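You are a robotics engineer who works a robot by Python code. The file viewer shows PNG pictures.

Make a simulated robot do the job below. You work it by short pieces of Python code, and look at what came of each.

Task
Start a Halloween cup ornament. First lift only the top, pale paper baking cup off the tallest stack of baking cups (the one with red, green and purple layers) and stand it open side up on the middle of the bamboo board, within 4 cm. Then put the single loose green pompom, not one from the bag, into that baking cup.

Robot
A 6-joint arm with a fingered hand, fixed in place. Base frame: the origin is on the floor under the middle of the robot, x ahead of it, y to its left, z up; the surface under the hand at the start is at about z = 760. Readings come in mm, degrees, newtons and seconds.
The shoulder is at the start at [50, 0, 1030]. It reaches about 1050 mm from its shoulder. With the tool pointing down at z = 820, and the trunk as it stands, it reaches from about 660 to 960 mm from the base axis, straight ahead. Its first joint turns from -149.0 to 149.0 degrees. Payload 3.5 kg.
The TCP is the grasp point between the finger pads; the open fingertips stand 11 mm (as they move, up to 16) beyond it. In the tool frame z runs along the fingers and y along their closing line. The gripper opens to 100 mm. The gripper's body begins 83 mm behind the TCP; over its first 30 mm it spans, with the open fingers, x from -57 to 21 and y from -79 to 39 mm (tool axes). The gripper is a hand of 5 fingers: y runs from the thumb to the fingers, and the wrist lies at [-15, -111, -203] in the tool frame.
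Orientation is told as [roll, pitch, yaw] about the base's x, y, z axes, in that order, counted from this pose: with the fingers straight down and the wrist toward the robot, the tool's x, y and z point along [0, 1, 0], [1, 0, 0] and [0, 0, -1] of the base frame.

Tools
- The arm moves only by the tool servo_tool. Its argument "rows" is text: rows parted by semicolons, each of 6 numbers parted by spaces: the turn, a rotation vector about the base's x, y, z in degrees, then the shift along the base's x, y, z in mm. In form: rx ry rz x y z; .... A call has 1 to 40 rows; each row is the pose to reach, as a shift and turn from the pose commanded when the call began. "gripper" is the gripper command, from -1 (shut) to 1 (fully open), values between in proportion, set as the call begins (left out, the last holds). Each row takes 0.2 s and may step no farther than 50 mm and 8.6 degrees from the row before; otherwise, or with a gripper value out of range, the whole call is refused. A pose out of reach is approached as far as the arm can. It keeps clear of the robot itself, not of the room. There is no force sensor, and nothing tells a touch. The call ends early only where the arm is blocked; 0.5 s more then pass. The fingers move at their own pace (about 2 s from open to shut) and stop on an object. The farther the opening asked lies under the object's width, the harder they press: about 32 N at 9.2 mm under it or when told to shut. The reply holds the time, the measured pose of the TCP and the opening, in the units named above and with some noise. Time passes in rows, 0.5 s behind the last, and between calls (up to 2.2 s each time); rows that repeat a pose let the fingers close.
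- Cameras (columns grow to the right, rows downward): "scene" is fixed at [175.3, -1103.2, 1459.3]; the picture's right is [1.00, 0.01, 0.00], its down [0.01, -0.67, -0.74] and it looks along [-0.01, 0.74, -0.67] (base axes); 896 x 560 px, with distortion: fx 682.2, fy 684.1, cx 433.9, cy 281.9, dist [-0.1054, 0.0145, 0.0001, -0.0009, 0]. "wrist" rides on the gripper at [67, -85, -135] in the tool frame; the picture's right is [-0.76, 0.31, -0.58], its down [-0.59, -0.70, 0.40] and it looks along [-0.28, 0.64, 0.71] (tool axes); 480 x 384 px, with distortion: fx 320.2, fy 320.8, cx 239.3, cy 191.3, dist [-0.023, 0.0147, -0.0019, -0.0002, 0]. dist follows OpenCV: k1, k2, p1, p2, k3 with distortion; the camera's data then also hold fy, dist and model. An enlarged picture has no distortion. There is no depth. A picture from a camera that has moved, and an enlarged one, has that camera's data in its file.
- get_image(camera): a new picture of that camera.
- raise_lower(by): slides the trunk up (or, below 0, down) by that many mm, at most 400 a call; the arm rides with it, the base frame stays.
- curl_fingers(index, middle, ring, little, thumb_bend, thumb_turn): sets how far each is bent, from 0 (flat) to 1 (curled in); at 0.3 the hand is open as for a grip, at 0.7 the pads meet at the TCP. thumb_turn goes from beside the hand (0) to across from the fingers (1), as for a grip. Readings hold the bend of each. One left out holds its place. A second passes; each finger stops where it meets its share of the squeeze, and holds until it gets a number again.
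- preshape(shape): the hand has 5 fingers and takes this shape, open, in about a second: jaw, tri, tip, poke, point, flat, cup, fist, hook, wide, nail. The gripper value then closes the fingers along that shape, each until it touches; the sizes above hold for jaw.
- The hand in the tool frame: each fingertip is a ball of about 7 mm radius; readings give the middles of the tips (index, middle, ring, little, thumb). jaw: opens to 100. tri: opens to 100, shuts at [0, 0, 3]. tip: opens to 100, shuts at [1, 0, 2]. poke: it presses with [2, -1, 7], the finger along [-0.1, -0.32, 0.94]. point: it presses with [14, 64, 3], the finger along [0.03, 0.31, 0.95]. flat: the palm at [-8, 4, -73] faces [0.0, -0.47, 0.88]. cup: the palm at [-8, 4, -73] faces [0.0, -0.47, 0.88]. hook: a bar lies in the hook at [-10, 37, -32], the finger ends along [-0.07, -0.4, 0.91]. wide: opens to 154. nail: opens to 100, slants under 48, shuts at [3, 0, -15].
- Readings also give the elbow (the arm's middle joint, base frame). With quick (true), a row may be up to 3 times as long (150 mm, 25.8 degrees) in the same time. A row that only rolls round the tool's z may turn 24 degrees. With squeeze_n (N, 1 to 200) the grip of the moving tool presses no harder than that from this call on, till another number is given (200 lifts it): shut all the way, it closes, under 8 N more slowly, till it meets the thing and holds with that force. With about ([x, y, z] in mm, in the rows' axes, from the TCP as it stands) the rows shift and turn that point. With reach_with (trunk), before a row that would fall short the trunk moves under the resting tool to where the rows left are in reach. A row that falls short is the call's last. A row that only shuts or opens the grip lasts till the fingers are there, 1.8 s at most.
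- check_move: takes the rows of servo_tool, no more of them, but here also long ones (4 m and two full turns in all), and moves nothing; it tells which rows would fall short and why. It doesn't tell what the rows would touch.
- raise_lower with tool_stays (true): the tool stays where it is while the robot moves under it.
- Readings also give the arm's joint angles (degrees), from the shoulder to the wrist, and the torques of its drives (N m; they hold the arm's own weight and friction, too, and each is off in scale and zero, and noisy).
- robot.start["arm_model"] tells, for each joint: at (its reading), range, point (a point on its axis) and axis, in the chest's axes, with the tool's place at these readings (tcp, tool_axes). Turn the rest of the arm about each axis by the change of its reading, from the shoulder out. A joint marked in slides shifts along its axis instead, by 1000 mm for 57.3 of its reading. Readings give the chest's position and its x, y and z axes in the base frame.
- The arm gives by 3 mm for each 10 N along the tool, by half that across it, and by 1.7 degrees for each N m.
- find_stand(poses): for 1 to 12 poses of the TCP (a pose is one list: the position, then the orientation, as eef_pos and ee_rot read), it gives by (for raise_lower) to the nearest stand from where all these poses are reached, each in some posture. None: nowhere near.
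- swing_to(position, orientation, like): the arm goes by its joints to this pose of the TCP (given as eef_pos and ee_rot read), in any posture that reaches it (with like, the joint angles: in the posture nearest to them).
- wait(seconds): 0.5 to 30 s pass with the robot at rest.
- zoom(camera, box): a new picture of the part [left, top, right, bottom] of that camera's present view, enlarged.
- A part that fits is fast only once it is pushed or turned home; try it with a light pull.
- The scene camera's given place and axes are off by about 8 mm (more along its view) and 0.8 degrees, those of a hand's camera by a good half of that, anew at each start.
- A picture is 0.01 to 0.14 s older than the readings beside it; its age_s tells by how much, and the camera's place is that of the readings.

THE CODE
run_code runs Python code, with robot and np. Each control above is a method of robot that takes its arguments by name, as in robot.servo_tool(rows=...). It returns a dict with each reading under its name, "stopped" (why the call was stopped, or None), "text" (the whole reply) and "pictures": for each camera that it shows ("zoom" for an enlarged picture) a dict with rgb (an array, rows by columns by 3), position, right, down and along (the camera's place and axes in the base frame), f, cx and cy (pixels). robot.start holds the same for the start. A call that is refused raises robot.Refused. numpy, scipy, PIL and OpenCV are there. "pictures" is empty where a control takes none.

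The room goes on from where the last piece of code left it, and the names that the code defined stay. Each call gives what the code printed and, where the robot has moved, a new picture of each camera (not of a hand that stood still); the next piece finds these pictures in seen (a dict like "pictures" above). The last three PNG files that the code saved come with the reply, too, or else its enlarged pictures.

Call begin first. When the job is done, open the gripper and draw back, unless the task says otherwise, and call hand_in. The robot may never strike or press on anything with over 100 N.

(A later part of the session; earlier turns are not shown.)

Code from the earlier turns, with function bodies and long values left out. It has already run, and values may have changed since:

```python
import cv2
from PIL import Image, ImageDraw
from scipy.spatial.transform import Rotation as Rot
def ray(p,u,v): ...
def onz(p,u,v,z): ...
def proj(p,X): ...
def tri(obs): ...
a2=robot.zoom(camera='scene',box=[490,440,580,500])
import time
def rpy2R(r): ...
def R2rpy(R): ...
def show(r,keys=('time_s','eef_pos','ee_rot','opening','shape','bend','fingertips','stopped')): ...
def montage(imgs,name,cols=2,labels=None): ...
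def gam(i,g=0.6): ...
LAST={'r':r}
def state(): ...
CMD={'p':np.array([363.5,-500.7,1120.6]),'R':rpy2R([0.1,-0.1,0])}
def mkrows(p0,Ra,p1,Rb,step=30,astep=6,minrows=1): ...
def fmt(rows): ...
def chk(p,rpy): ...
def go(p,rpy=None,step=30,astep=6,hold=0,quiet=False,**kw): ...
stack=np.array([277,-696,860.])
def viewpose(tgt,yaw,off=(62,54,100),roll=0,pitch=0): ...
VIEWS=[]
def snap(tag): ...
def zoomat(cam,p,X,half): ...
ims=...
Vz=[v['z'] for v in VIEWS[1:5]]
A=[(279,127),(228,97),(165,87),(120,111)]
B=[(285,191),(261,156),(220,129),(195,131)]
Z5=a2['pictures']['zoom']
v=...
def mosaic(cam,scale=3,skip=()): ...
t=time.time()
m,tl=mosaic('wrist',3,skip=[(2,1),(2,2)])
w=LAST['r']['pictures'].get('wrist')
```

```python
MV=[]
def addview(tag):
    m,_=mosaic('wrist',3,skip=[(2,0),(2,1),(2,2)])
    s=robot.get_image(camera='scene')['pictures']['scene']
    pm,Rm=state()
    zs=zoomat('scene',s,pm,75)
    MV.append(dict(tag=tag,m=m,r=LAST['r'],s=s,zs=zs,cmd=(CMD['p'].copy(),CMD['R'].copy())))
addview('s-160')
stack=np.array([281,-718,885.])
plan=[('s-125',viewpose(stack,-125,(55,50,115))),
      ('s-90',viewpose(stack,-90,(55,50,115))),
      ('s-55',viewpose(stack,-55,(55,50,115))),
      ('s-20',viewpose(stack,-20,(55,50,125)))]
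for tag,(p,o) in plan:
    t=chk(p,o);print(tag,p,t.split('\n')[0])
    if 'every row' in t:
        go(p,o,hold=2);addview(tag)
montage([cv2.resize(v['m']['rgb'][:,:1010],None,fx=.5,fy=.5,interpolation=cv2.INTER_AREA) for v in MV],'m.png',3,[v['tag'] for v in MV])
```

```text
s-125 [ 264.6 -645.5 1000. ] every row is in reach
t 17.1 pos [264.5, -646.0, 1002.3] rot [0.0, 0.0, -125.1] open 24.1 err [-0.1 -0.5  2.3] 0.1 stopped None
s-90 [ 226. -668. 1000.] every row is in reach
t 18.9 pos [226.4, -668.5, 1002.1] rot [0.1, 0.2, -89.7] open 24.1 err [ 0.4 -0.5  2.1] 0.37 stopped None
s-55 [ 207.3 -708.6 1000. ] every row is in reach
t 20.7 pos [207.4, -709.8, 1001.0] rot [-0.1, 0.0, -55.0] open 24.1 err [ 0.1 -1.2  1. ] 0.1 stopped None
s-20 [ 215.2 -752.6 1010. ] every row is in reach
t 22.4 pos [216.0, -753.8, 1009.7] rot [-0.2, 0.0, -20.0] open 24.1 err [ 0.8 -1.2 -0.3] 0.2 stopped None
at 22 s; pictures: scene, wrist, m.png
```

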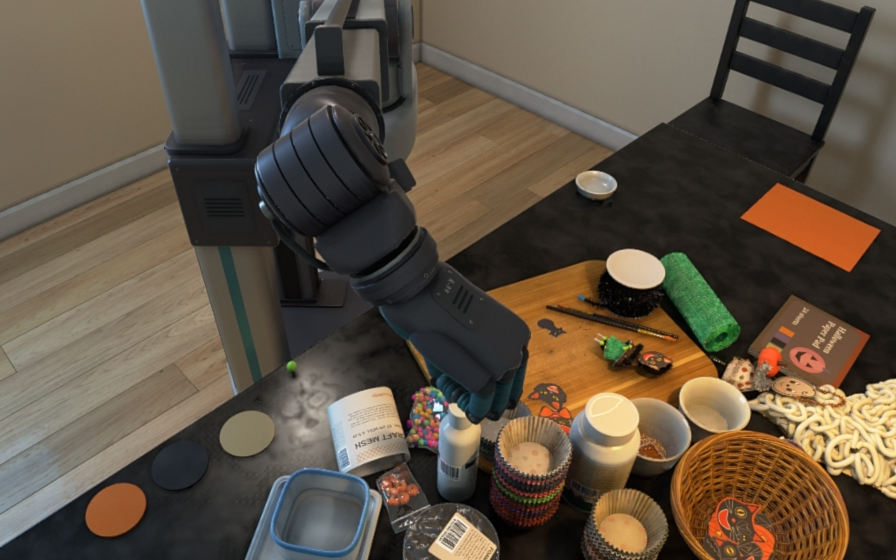

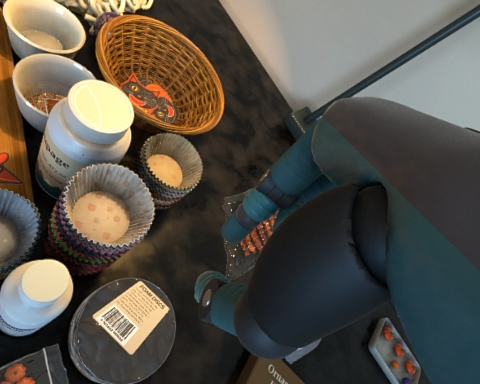

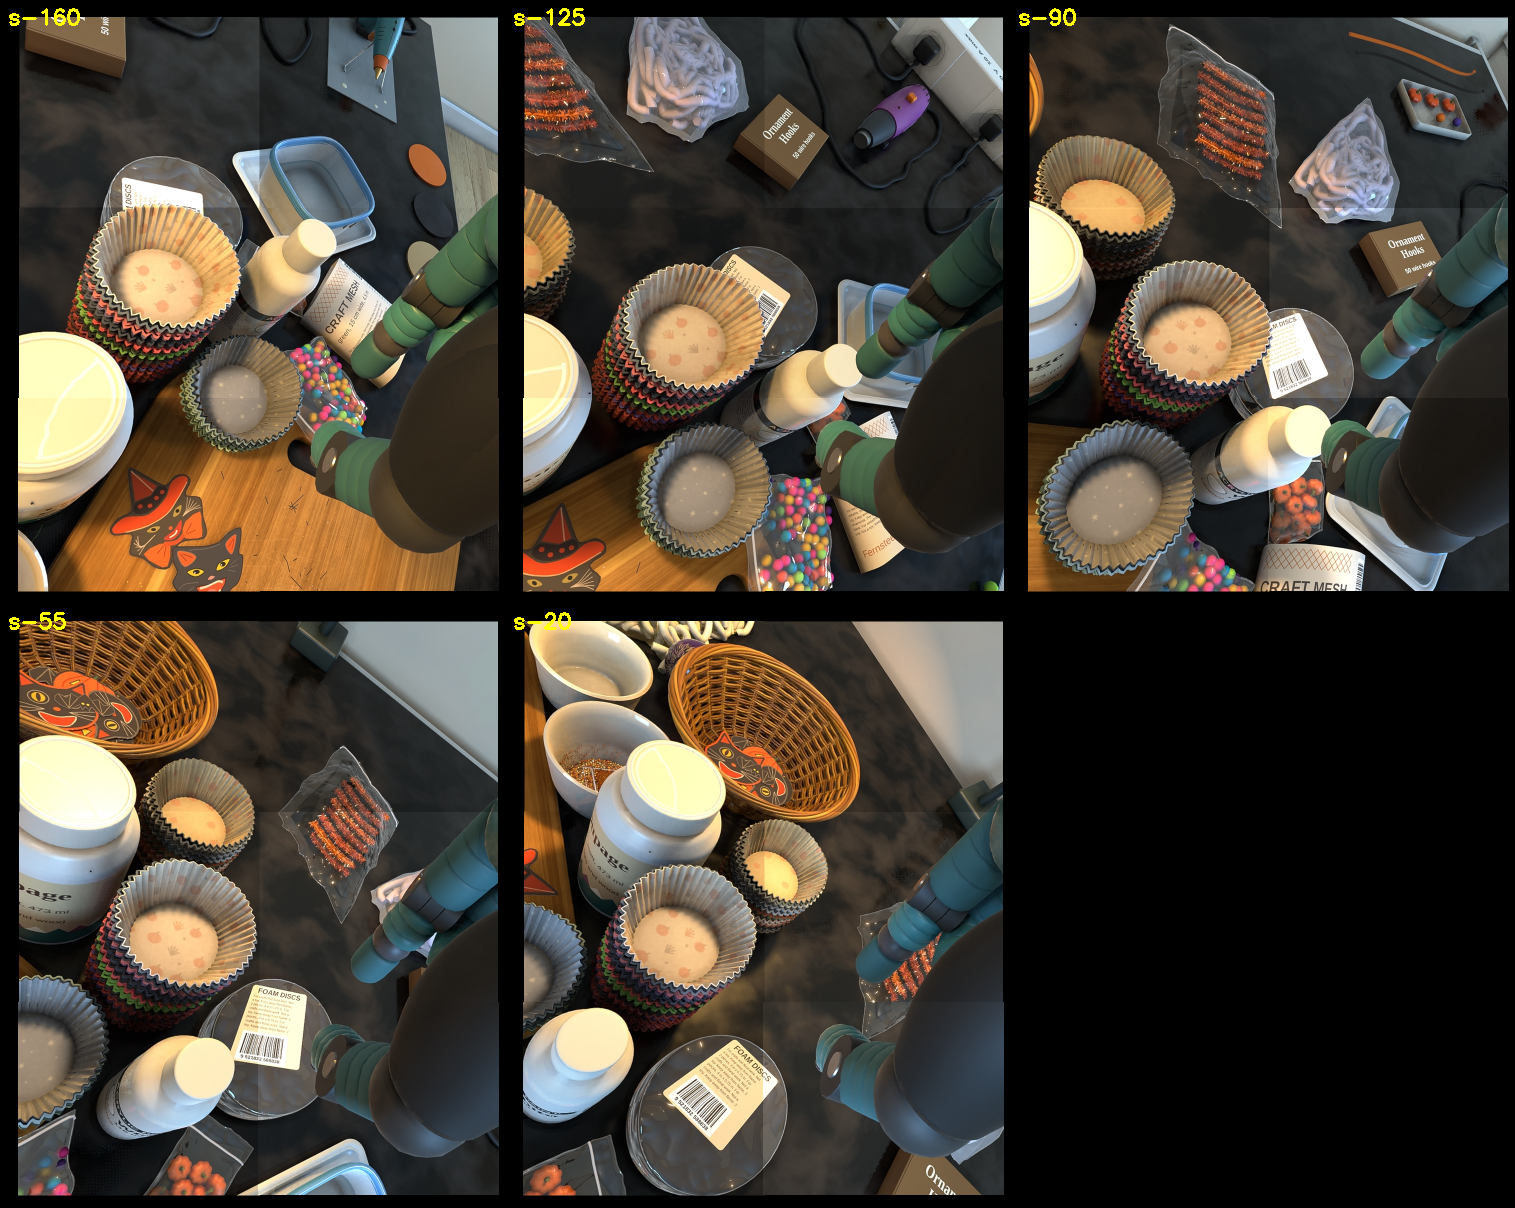

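```python
board=np.array([350,-470,775.])
go([230,-720,1040],[0,0,-45],hold=0)
plan=[('t1',viewpose(stack,-60,(55,55,135),pitch=20)),
      ('t2',viewpose(stack,-110,(55,55,135),roll=-20,pitch=10)),
      ('t3',viewpose(stack,-130,(55,55,165),roll=15,pitch=-15)),
      ('b1',viewpose(board,-120,(40,0,260),pitch=20)),
      ('b2',viewpose(board,-60,(40,0,260),pitch=25)),
      ('b3',viewpose(board,-10,(40,0,260),pitch=25))]
for tag,(p,o) in plan:
    t=chk(p,o);print(tag,p,t.split('\n')[0])
    if 'every row' in t and p[2]>990:
        go(p,o,hold=2);addview(tag)
montage([cv2.resize(v['m']['rgb'][:,:1010],None,fx=.5,fy=.5,interpolation=cv2.INTER_AREA) for v in MV[5:]],'m.png',3,[v['tag'] for v in MV[5:]])
```

```text
t 23.9 pos [231.9, -720.3, 1040.6] rot [0.1, 0.2, -44.8] open 24.1 err [ 1.9 -0.3  0.6] 0.3 stopped None
t1 [ 230.6 -740.7 1030.7] every row is in reach
t 25.6 pos [232.6, -739.8, 1030.4] rot [-0.1, 20.0, -60.0] open 24.1 err [ 2.   0.9 -0.3] 0.1 stopped None
t2 [ 285.7 -689.  1038. ] every row is in reach
t 28.1 pos [288.4, -688.9, 1039.7] rot [-20.0, 10.0, -110.1] open 24.1 err [2.7 0.1 1.7] 0.1 stopped None
t3 [ 265.9 -586.9 1011. ] every row is in reach
t 30.2 pos [268.4, -585.1, 1011.1] rot [15.2, -14.7, -130.0] open 24.1 err [2.5 1.8 0.1] 0.36 stopped None
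b1 [ 270.9 -527.  1019.3] every row is in reach
t 32.2 pos [271.4, -526.7, 1020.9] rot [0.0, 20.1, -119.9] open 24.1 err [0.5 0.3 1.6] 0.14 stopped None
b2 [ 370.3 -585.2 1010.6] every row is in reach
t 35.0 pos [372.9, -584.7, 1012.6] rot [-0.2, 24.9, -60.0] open 24.1 err [2.6 0.5 2. ] 0.22 stopped None
b3 [ 451.3 -528.5 1010.6] every row is in reach
t 37.3 pos [452.7, -528.9, 1011.3] rot [-0.1, 25.0, -9.9] open 24.1 err [ 1.4 -0.4  0.7] 0.17 stopped None
at 37 s; pictures: scene, wrist, m.png
```

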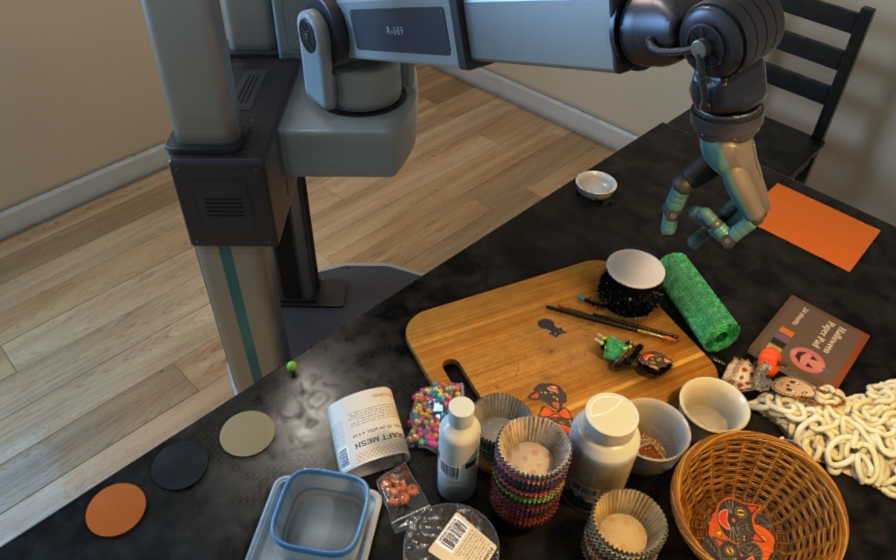

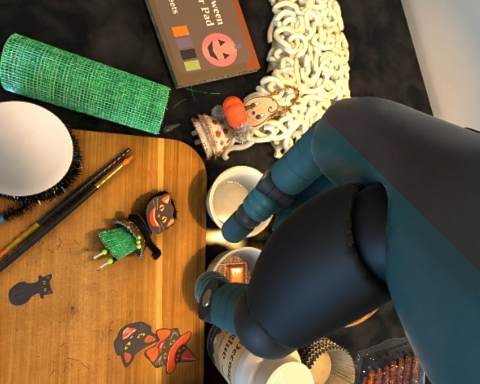

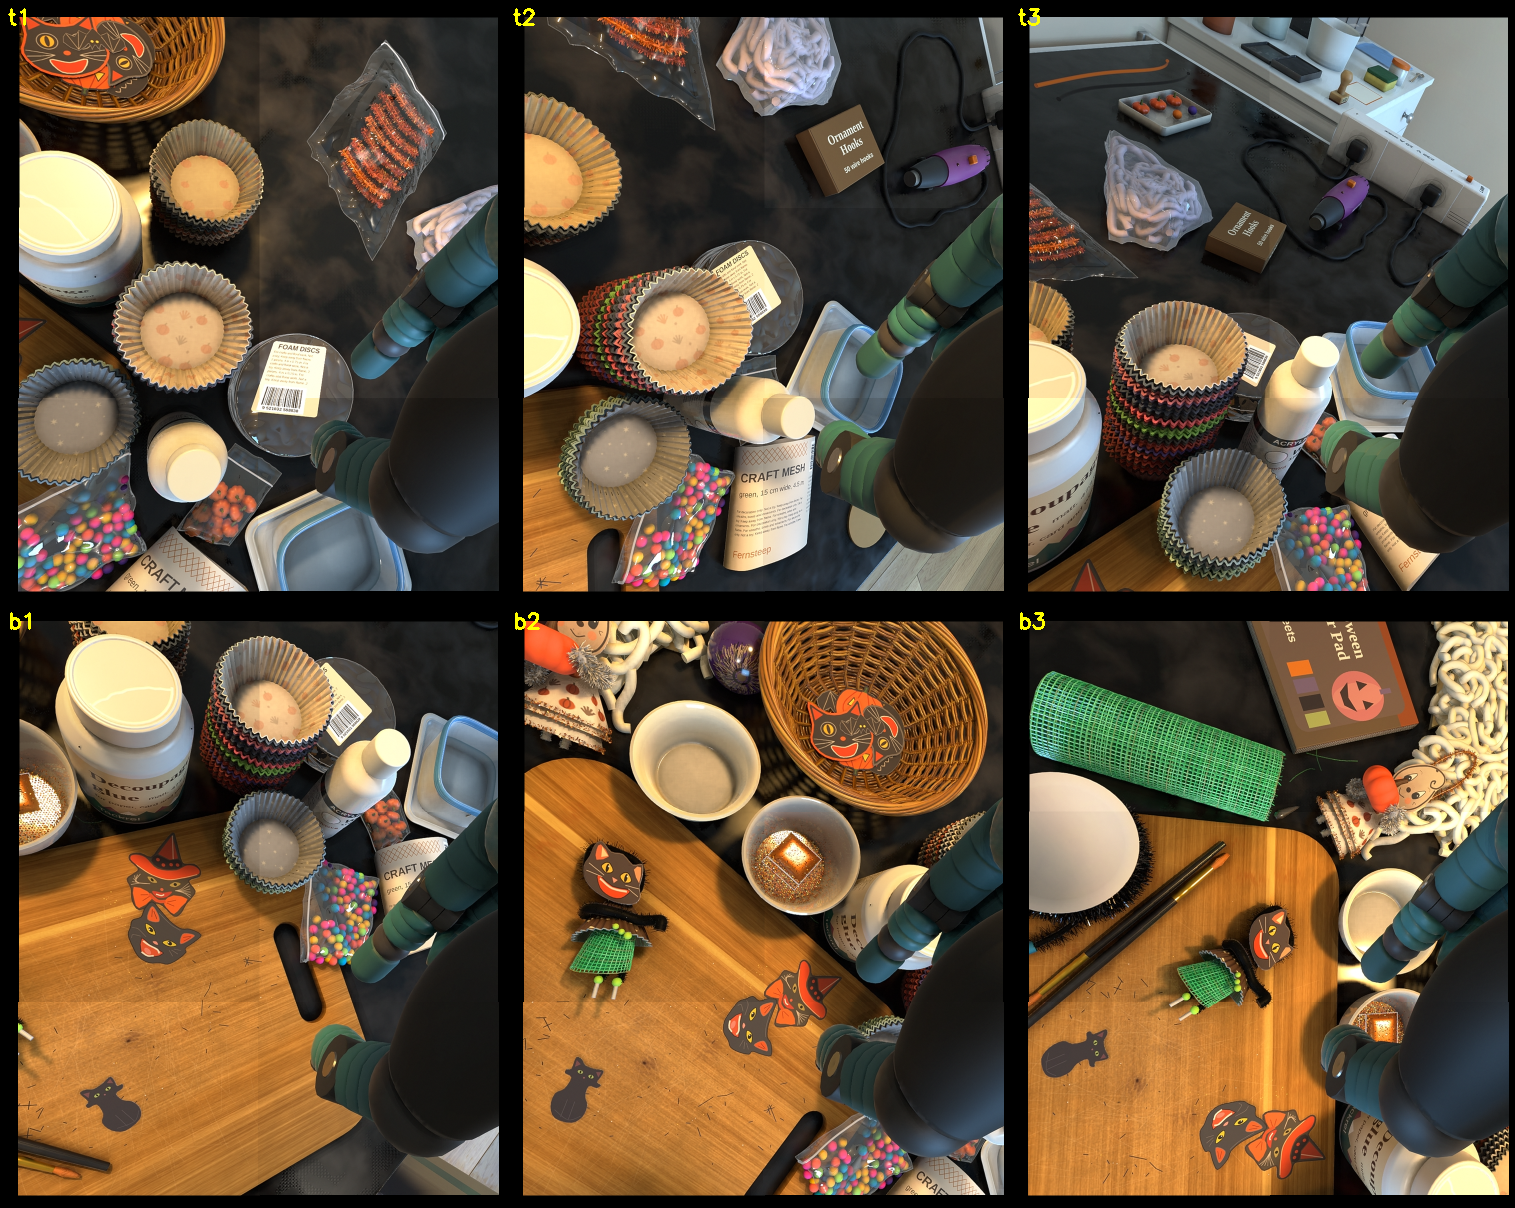

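```python
SM,_=mosaic('scene',3)
ALL=[v['m'] for v in MV]+[SM]
sift=cv2.SIFT_create(nfeatures=6000,contrastThreshold=0.02)
handpoly=np.array([[1000,370],[690,690],[700,780],[610,850],[610,980],[760,1100],[900,1130],[1000,1080],[1510,1200],[1510,0],[995,0]])
def feats(m,wrist=True):
    g=cv2.cvtColor(m['rgb'],cv2.COLOR_RGB2GRAY)
    mask=cv2.erode((m['rgb'].sum(2)>0).astype(np.uint8),np.ones((9,9),np.uint8))*255
    if wrist: cv2.fillPoly(mask,[handpoly],0)
    k,d=sift.detectAndCompute(g,mask)
    d=np.sqrt(d/(d.sum(1,keepdims=True)+1e-6))
    return np.array([p.pt for p in k]),d.astype(np.float32)
F=[feats(m,i<len(MV)) for i,m in enumerate(ALL)]
def rays(m,uv):
    x=(uv[:,0]-m['cx'])/m['f'];y=(uv[:,1]-m['cy'])/m['f']
    r=np.outer(x,m['right'])+np.outer(y,m['down'])+m['along']
    return r/np.linalg.norm(r,axis=1,keepdims=True)
bf=cv2.BFMatcher()
PM={}
for i in range(len(ALL)):
    for j in range(i+1,len(ALL)):
        mm=bf.knnMatch(F[i][1],F[j][1],k=2)
        g=np.array([(x.queryIdx,x.trainIdx) for x,y in mm if x.distance<0.75*y.distance])
        if len(g)<8: continue
        ra=rays(ALL[i],F[i][0][g[:,0]]);rb=rays(ALL[j],F[j][0][g[:,1]])
        n=np.cross(ra,rb);n/=np.linalg.norm(n,axis=1,keepdims=True)
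        d=n@(ALL[j]['position']-ALL[i]['position'])
        g=g[np.abs(d)<25]
        if len(g)>=8: PM[i,j]=g
print({k:len(v) for k,v in PM.items()})
```

```text
{(0, 1): 248, (0, 2): 60, (0, 3): 17, (0, 4): 27, (0, 5): 80, (0, 6): 513, (0, 7): 70, (0, 8): 339, (0, 9): 182, (0, 10): 72, (0, 11): 47, (1, 2): 225, (1, 3): 48, (1, 4): 52, (1, 5): 101, (1, 6): 418, (1, 7): 329, (1, 8): 181, (1, 9): 27, (1, 10): 15, (1, 11): 15, (2, 3): 194, (2, 4): 93, (2, 5): 212, (2, 6): 166, (2, 7): 226, (2, 8): 217, (2, 9): 15, (2, 11): 22, (3, 4): 454, (3, 5): 301, (3, 6): 87, (3, 7): 54, (3, 8): 55, (3, 9): 82, (3, 11): 57, (4, 5): 190, (4, 6): 93, (4, 7): 32, (4, 8): 38, (4, 9): 36, (4, 11): 112, (5, 6): 155, (5, 7): 46, (5, 8): 90, (5, 9): 100, (5, 11): 62, (6, 7): 114, (6, 8): 98, (6, 9): 39, (6, 11): 48, (7, 8): 346, (7, 9): 23, (7, 10): 11, (7, 11): 17, (8, 9): 554, (8, 10): 119, (8, 11): 59, (9, 10): 233, (9, 11): 74, (10, 11): 43}
at 37 s; pictures: 172_zoom.png, 173_zoom.png, 174_zoom.png
```

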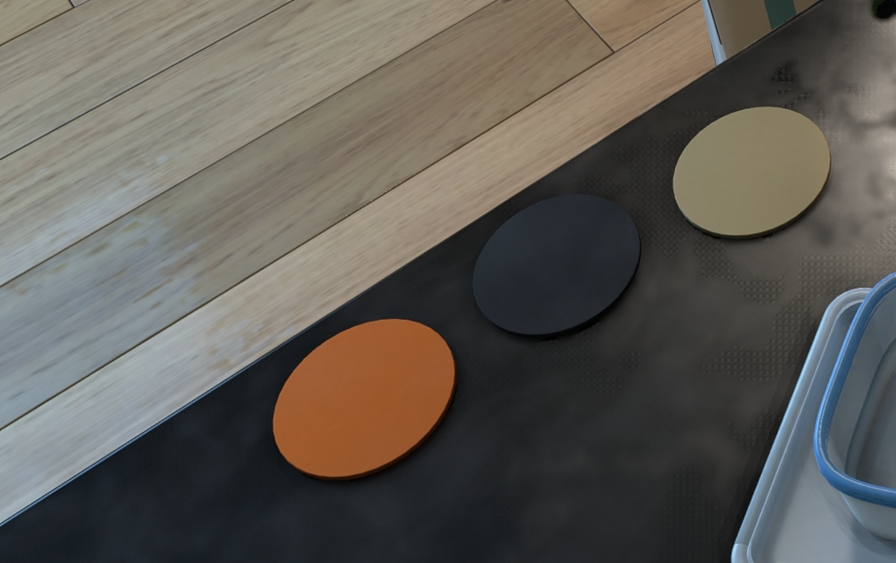

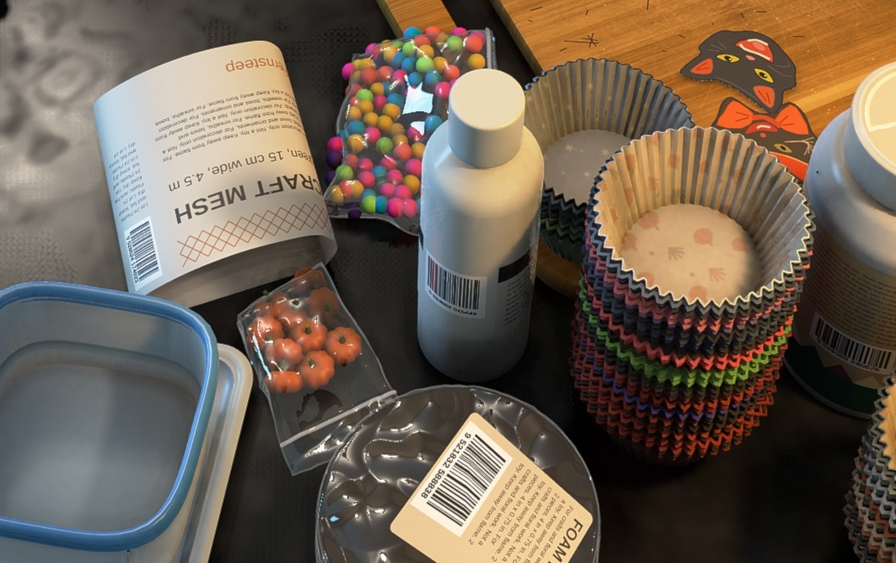

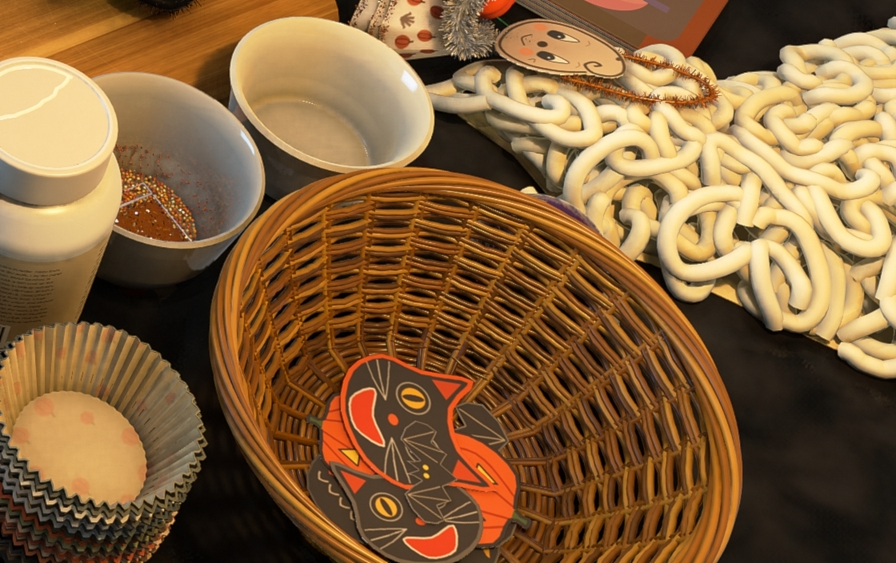

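```python
from scipy.optimize import least_squares
N=len(ALL)
def camR(m):
    M=np.stack([m['right'],m['down'],m['along']],1);U,_,Vt=np.linalg.svd(M);return U@Vt
CR=[camR(m) for m in ALL];CP=[np.array(m['position'],float) for m in ALL]
def norm(m,uv): 
    r=np.c_[(uv[:,0]-m['cx'])/m['f'],(uv[:,1]-m['cy'])/m['f'],np.ones(len(uv))];return r/np.linalg.norm(r,axis=1,keepdims=True)
PN={k:(norm(ALL[k[0]],F[k[0]][0][g[:,0]]),norm(ALL[k[1]],F[k[1]][0][g[:,1]])) for k,g in PM.items()}
def cams(x):
    out=[]
    Rh=Rot.from_rotvec(x[3:6],degrees=True).as_matrix()
    for i in range(N-1):
        e=x[12+6*i:18+6*i]
        out.append((CP[i]+CR[i]@x[:3]+e[:3],Rot.from_rotvec(e[3:],degrees=True).as_matrix()@CR[i]@Rh))
    out.append((CP[-1]+CR[-1]@x[6:9],CR[-1]@Rot.from_rotvec(x[9:12],degrees=True).as_matrix()))
    return out
def epi(C,k):
    i,j=k;ra=PN[k][0]@C[i][1].T;rb=PN[k][1]@C[j][1].T;t=C[j][0]-C[i][0];t=t/np.linalg.norm(t)
    na=np.cross(t,ra);nb=np.cross(t,rb)
    return 950*np.sum(na*rb,1)/np.sqrt((na**2).sum(1)+(nb**2).sum(1))
def res(x,sc,keep=None,ws=1):
    C=cams(x);r=[]
    for k in PN:
        e=epi(C,k)
        if keep is not None: e=e[keep[k]]
        e=np.sign(e)*sc*np.sqrt(np.log1p((e/sc)**2))
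        r.append(e/max(sc,0.7))
    pr=np.r_[x[:3]/4,x[3:6]/0.5,x[6:9]/8,x[9:12]/0.8,(x[12:].reshape(-1,6)/np.array([.5,.5,.5,.1,.1,.1])).ravel()]
    return np.r_[np.concatenate(r),pr*ws]
x=np.zeros(12+6*(N-1))
for sc in (15,5,2,0.8):
    s=least_squares(res,x,args=(sc,None,2),max_nfev=25);x=s.x
    C=cams(x);e=np.concatenate([epi(C,k) for k in PN]);print(sc,np.median(np.abs(e)),np.round(x[:12],2).tolist())
np.set_printoptions(precision=2,suppress=True)
print(x[12:].reshape(-1,6))
XBA=x.copy()
```

```text
15 0.7543050814482439 [3.01, 2.09, 8.99, 0.19, 0.05, -0.3, 3.18, 1.57, 1.49, -0.07, 0.49, -0.25]
5 0.3112582893645937 [4.69, 1.93, 10.45, 0.16, -0.24, -0.25, 3.88, 1.81, -0.06, 0.04, 0.49, -0.38]
2 0.2083242689594156 [4.86, 1.9, 10.66, 0.15, -0.26, -0.2, 3.85, 1.54, -1.64, 0.07, 0.49, -0.42]
0.8 0.18277558329873006 [5.01, 1.97, 10.62, 0.17, -0.28, -0.19, 3.65, 0.28, -1.97, -0.01, 0.49, -0.47]
[[ 0.12 -0.46  0.01 -0.04  0.01 -0.05]
 [-0.04  0.14 -0.35  0.07 -0.01  0.01]
 [-0.46 -0.47 -0.22  0.    0.04 -0.03]
 [ 0.13 -0.42 -0.24 -0.    0.04 -0.09]
 [-0.19  0.06  0.37 -0.   -0.07 -0.02]
 [ 0.54  0.69  0.4   0.12 -0.    0.06]
 [-0.01  0.27 -0.14  0.02 -0.01 -0.03]
 [-0.34  0.16  0.06 -0.08  0.08  0.14]
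 [ 0.08  0.38 -0.15  0.06 -0.04 -0.08]
 [-0.06 -0.32  0.34 -0.07 -0.01  0.  ]
 [ 0.22 -0.02 -0.08 -0.02 -0.06  0.06]]
at 37 s; pictures: none, as the robot has not moved
```

```python
def fixw(p):
    q=dict(p);R=camR(p);q['position']=np.array(p['position'])+R@XBA[:3];R=R@Rot.from_rotvec(XBA[3:6],degrees=True).as_matrix()
    q['right'],q['down'],q['along']=R.T;return q
def fixs(p):
    q=dict(p);R=camR(p);q['position']=np.array(p['position'])+R@XBA[6:9];R=R@Rot.from_rotvec(XBA[9:12],degrees=True).as_matrix()
    q['right'],q['down'],q['along']=R.T;return q
C=cams(XBA)
CA=[]
for m,(p,R) in zip(ALL,C):
    q=dict(m);q['position']=p;q['right'],q['down'],q['along']=R.T;CA.append(q)
def tipsw(r):
    return np.array(r['eef_pos'])+np.array(r['fingertips'])@rpy2R(r['ee_rot']).T
def drawballs(im,p,X,rad=7,col=(255,0,0)):
    for x_ in np.atleast_2d(X):
        u,v=proj(p,x_)[0];d=(x_-p['position'])@p['along']
        cv2.circle(im,(int(u*16),int(v*16)),int(16*rad*p['f']/d),col,1,cv2.LINE_AA,4)
ims=[]
for i in (0,10):
    im=MV[i]['m']['rgb'].copy();T=tipsw(MV[i]['r'])[[0,4]]
    drawballs(im,MV[i]['m'],T,col=(255,0,0));drawballs(im,fixw(MV[i]['m']),T,col=(255,255,0))
    ims.append(im[560:1060,500:1000])
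for i in (0,1,6,10):
    z=MV[i]['zs'];im=gam(z['rgb']).copy();T=tipsw(MV[i]['r'])[[0,4]]
    drawballs(im,z,T,col=(255,0,0));drawballs(im,fixs(z),T,col=(255,255,0))
    ims.append(im[30:530,200:700])
montage(ims,'m.png',3)
```

```text
at 37 s; pictures: m.png
```

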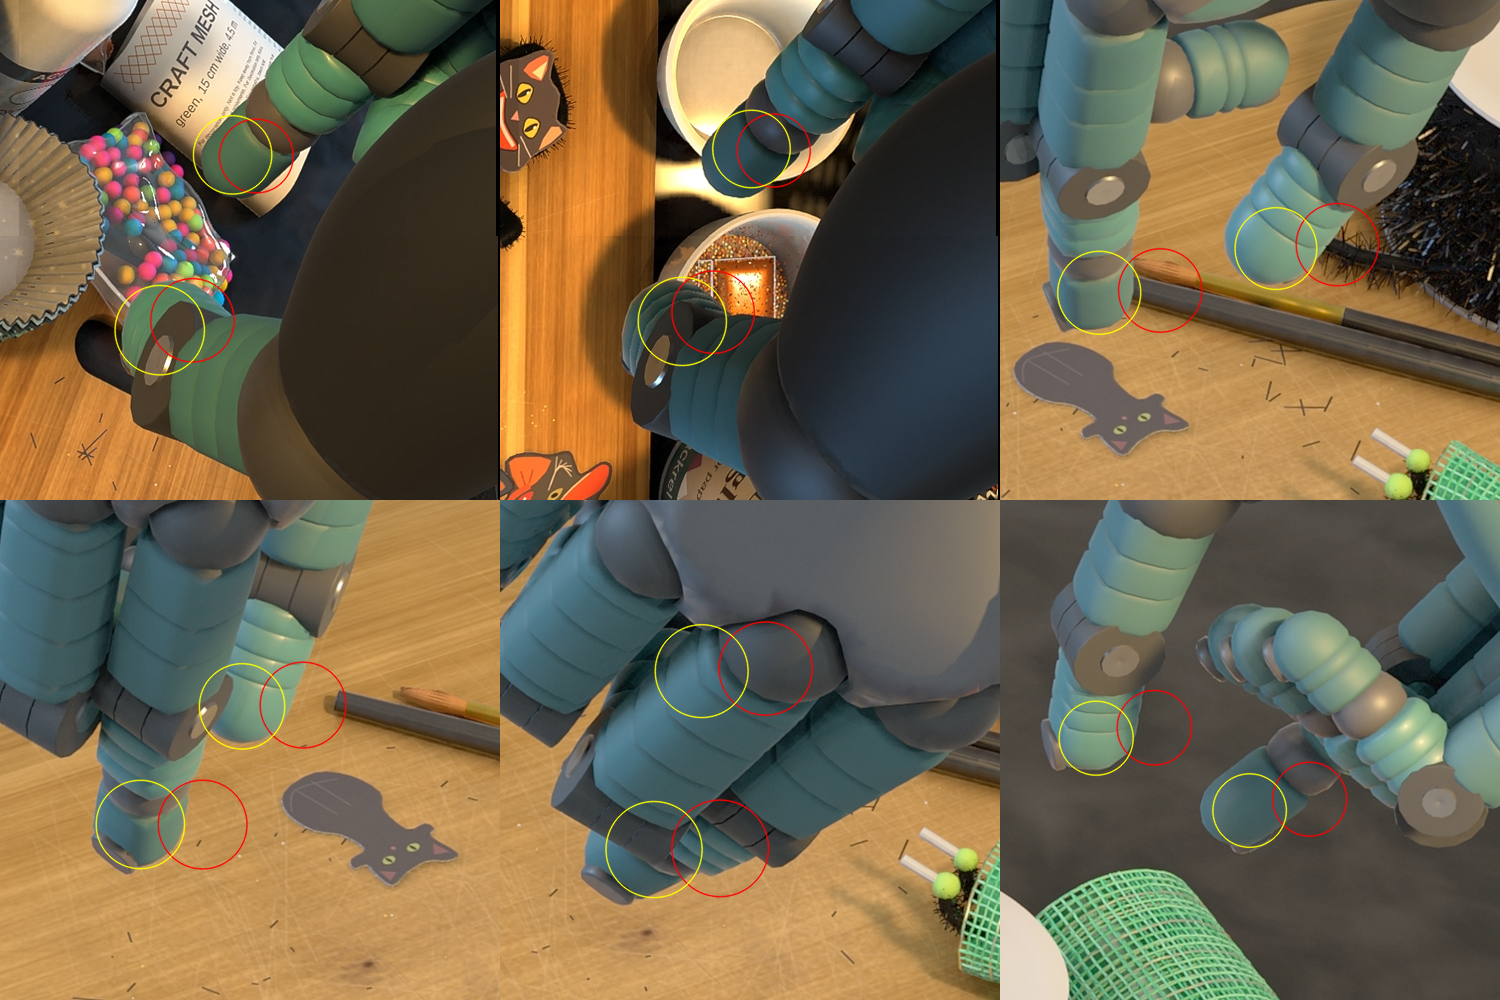

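```python
def rect(p,c,z,half=50,res=0.125):
    n=int(2*half/res)
    xs=c[0]+(np.arange(n)-n/2+.5)*res;ys=c[1]-(np.arange(n)-n/2+.5)*res
    X,Y=np.meshgrid(xs,ys);P=np.stack([X,Y,np.full_like(X,z)],-1)-p['position']
    d=P@p['along'];u=p['f']*(P@p['right'])/d+p['cx'];v=p.get('fy',p['f'])*(P@p['down'])/d+p['cy']
    return cv2.remap(p['rgb'],u.astype(np.float32),v.astype(np.float32),cv2.INTER_CUBIC)
def hp(im,s=6):
    g=cv2.cvtColor(im,cv2.COLOR_RGB2GRAY).astype(np.float32);g=cv2.GaussianBlur(g,(0,0),1);g=g-cv2.GaussianBlur(g,(0,0),s)
    return g/np.sqrt(cv2.GaussianBlur(g*g,(0,0),3*s)+4)
c0=np.array([281,-718.])
n=400;yy,xx=np.mgrid[:n,:n];rr=np.hypot(xx-n/2,yy-n/2)*0.25
idx=[0,1,2,3,4,5,6,7,8]
for name,zs,msk in (('floor',np.arange(835,860,1.),rr<15),('rim',np.arange(865,892,1.),(rr>32)&(rr<42))):
    sc=[]
    for z in zs:
        H=np.array([hp(rect(CA[i],c0,z,50,0.25),3 if name=='rim' else 8) for i in idx[:7]])
        sc.append((H.mean(0)[msk]**2).mean())
    print(name,dict(zip(zs.tolist(),np.round(sc,2).tolist())))
```

```text
floor {835.0: 0.07000000029802322, 836.0: 0.07000000029802322, 837.0: 0.07000000029802322, 838.0: 0.05999999865889549, 839.0: 0.05999999865889549, 840.0: 0.05999999865889549, 841.0: 0.05999999865889549, 842.0: 0.05999999865889549, 843.0: 0.05999999865889549, 844.0: 0.05999999865889549, 845.0: 0.05999999865889549, 846.0: 0.07000000029802322, 847.0: 0.07000000029802322, 848.0: 0.07000000029802322, 849.0: 0.07999999821186066, 850.0: 0.09000000357627869, 851.0: 0.09000000357627869, 852.0: 0.10999999940395355, 853.0: 0.12999999523162842, 854.0: 0.1599999964237213, 855.0: 0.20999999344348907, 856.0: 0.25999999046325684, 857.0: 0.3400000035762787, 858.0: 0.4300000071525574, 859.0: 0.49000000953674316}
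rim {865.0: 0.12999999523162842, 866.0: 0.12999999523162842, 867.0: 0.12999999523162842, 868.0: 0.12999999523162842, 869.0: 0.12999999523162842, 870.0: 0.12999999523162842, 871.0: 0.11999999731779099, 872.0: 0.11999999731779099, 873.0: 0.11999999731779099, 874.0: 0.11999999731779099, 875.0: 0.11999999731779099, 876.0: 0.12999999523162842, 877.0: 0.12999999523162842, 878.0: 0.14000000059604645, 879.0: 0.14000000059604645, 880.0: 0.12999999523162842, 881.0: 0.12999999523162842, 882.0: 0.12999999523162842, 883.0: 0.11999999731779099, 884.0: 0.10999999940395355, 885.0: 0.10999999940395355, 886.0: 0.12999999523162842, 887.0: 0.1599999964237213, 888.0: 0.20000000298023224, 889.0: 0.2800000011920929, 890.0: 0.33000001311302185, 891.0: 0.23000000417232513}
at 37 s; pictures: none, as the robot has not moved
```

```python
for name,zs,msk in (('floor',np.arange(857,863,.5),rr<15),('rim',np.arange(887,893,.5),(rr>32)&(rr<42))):
    sc=[]
    for z in zs:
        H=np.array([hp(rect(CA[i],c0,z,50,0.25),3 if name=='rim' else 8) for i in idx[:7]])
        sc.append(round(float((H.mean(0)[msk]**2).mean()),2))
    print(name,dict(zip(zs.tolist(),sc)))
def grid(im,c,half,res,step=10):
    im=im.copy();n=im.shape[0]
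    for k in np.arange(np.ceil((c[0]-half)/step)*step,c[0]+half,step):
        u=int((k-c[0])/res+n/2);cv2.line(im,(u,0),(u,12),(0,255,255),1);cv2.putText(im,str(int(k)),(u-14,26),0,0.4,(0,255,255),1)
    for k in np.arange(np.ceil((c[1]-half)/step)*step,c[1]+half,step):
        v=int(-(k-c[1])/res+n/2);cv2.line(im,(0,v),(12,v),(0,255,255),1);cv2.putText(im,str(int(k)),(14,v+4),0,0.4,(0,255,255),1)
    return im
r1=np.mean([rect(CA[i],c0,890) for i in idx[:7]],0).astype(np.uint8)
r2=np.mean([rect(CA[i],c0,859.5) for i in idx[:7]],0).astype(np.uint8)
montage([grid(r1,c0,50,.125),grid(r2,c0,50,.125),grid(rect(CA[5],c0,890),c0,50,.125),grid(rect(CA[5],c0,859.5),c0,50,.125)],'m.png',2)
```

```text
floor {857.0: 0.34, 857.5: 0.38, 858.0: 0.43, 858.5: 0.47, 859.0: 0.49, 859.5: 0.47, 860.0: 0.44, 860.5: 0.39, 861.0: 0.36, 861.5: 0.32, 862.0: 0.3, 862.5: 0.27}
rim {887.0: 0.16, 887.5: 0.18, 888.0: 0.2, 888.5: 0.23, 889.0: 0.28, 889.5: 0.32, 890.0: 0.33, 890.5: 0.29, 891.0: 0.23, 891.5: 0.17, 892.0: 0.13, 892.5: 0.11}
at 37 s; pictures: m.png
```

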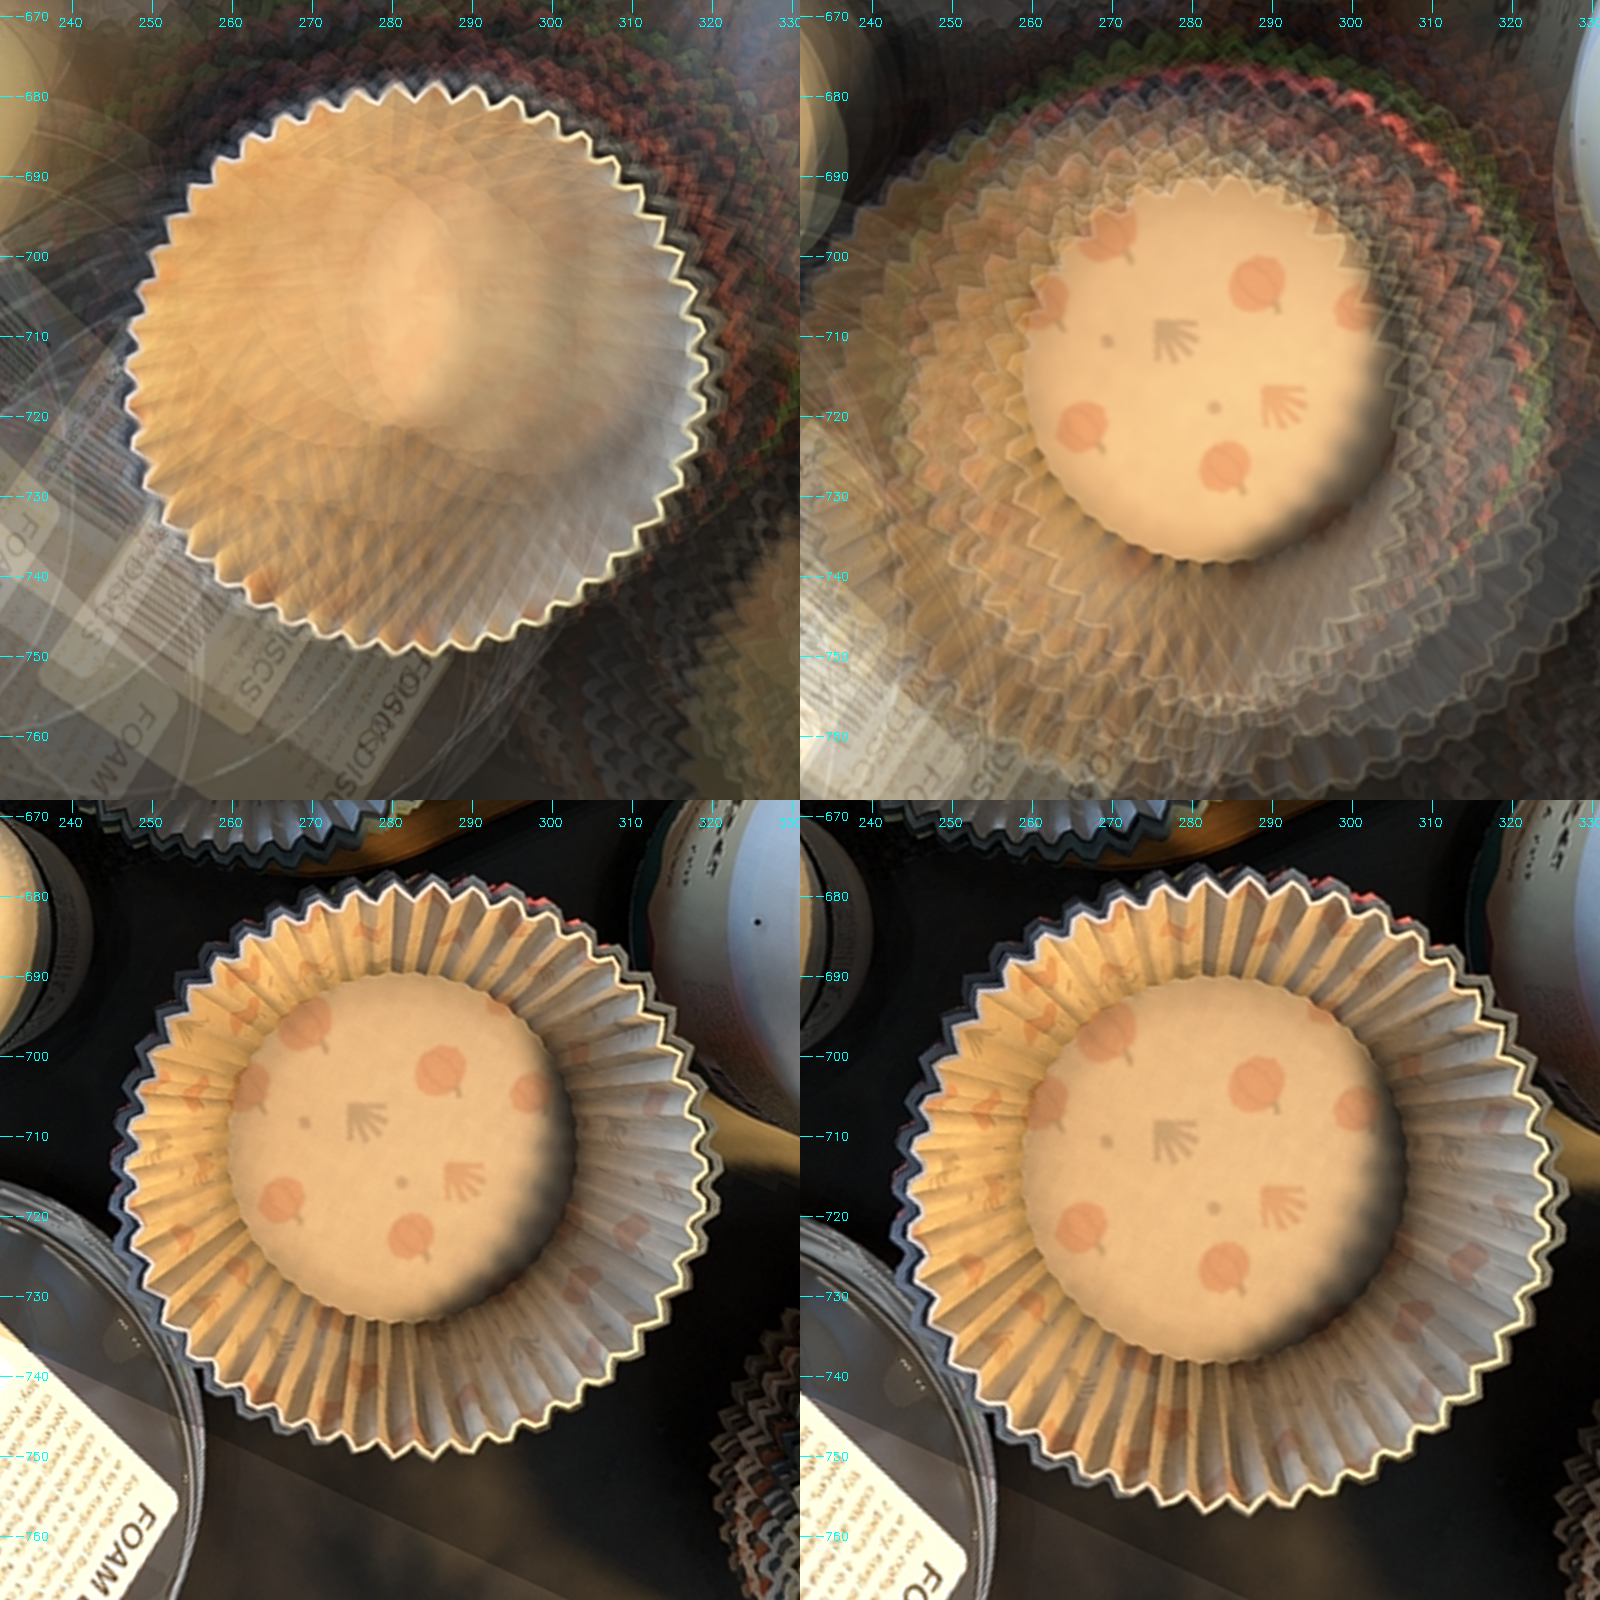

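```python
CUP=np.array([283.1,-714.2,890.])
def zscan(c,ids,zs,half=30,s=6):
    out=[]
    for z in zs:
        H=np.array([hp(rect(CA[i],c,z,half,0.4),s) for i in ids]);out.append(float((H.mean(0)**2).mean()))
    k=int(np.argmax(out));return zs[k],round(out[k],2),round(np.median(out),2)
print('board at cats',zscan([325,-570],[0,8,9,10,11],np.arange(760,795,.5),25))
print('board at black cat',zscan([330,-440],[8,9,10,11],np.arange(760,795,.5),20))
print('jar lid',zscan([350,-690],[3,4,5,8,11],np.arange(870,930,1.),35))
print('bottle',zscan([208,-692],[0,1,2,3,4,5,6,7,8,11],np.arange(880,940,1.),18))
print('foam label',zscan([215,-775],[2,3,4,5,11],np.arange(760,820,1.),18))
cb=np.array([340,-480.])
im=rect(CA[-1],cb,777,280,0.5)
Image.fromarray(grid(gam(im,0.8),cb,280,0.5,40)).save('m.png')
```

```text
board at cats (np.float64(774.0), 0.8, np.float64(0.2))
board at black cat (np.float64(774.0), 0.7, np.float64(0.25))
jar lid (np.float64(900.0), 0.3, np.float64(0.17))
bottle (np.float64(911.0), 0.36, np.float64(0.12))
foam label (np.float64(799.0), 0.72, np.float64(0.18))
at 37 s; pictures: m.png
```

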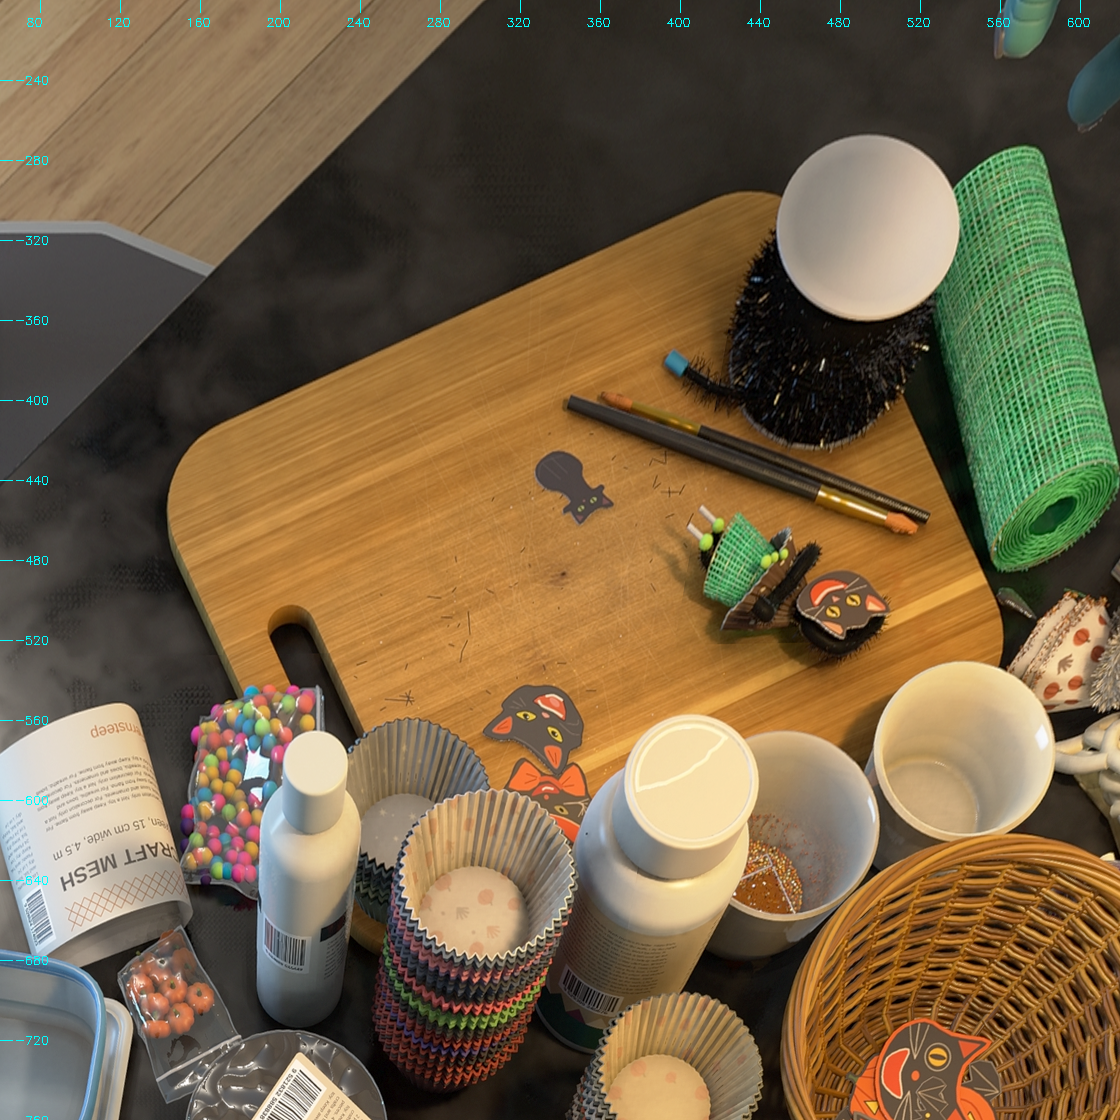

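```python
ims=[grid(gam(rect(CA[i],cb,774,260,0.65),0.8),cb,260,0.65,40) for i in (8,9,10,11)]
montage(ims,'m.png',2)
for nm,uv,i in (('bottle top',None,0),):
    pass
def px2(u,v,half=260,res=.65): return np.array([cb[0]+(u-400)*res,cb[1]-(v-400)*res])
```

```text
at 37 s; pictures: m.png
```

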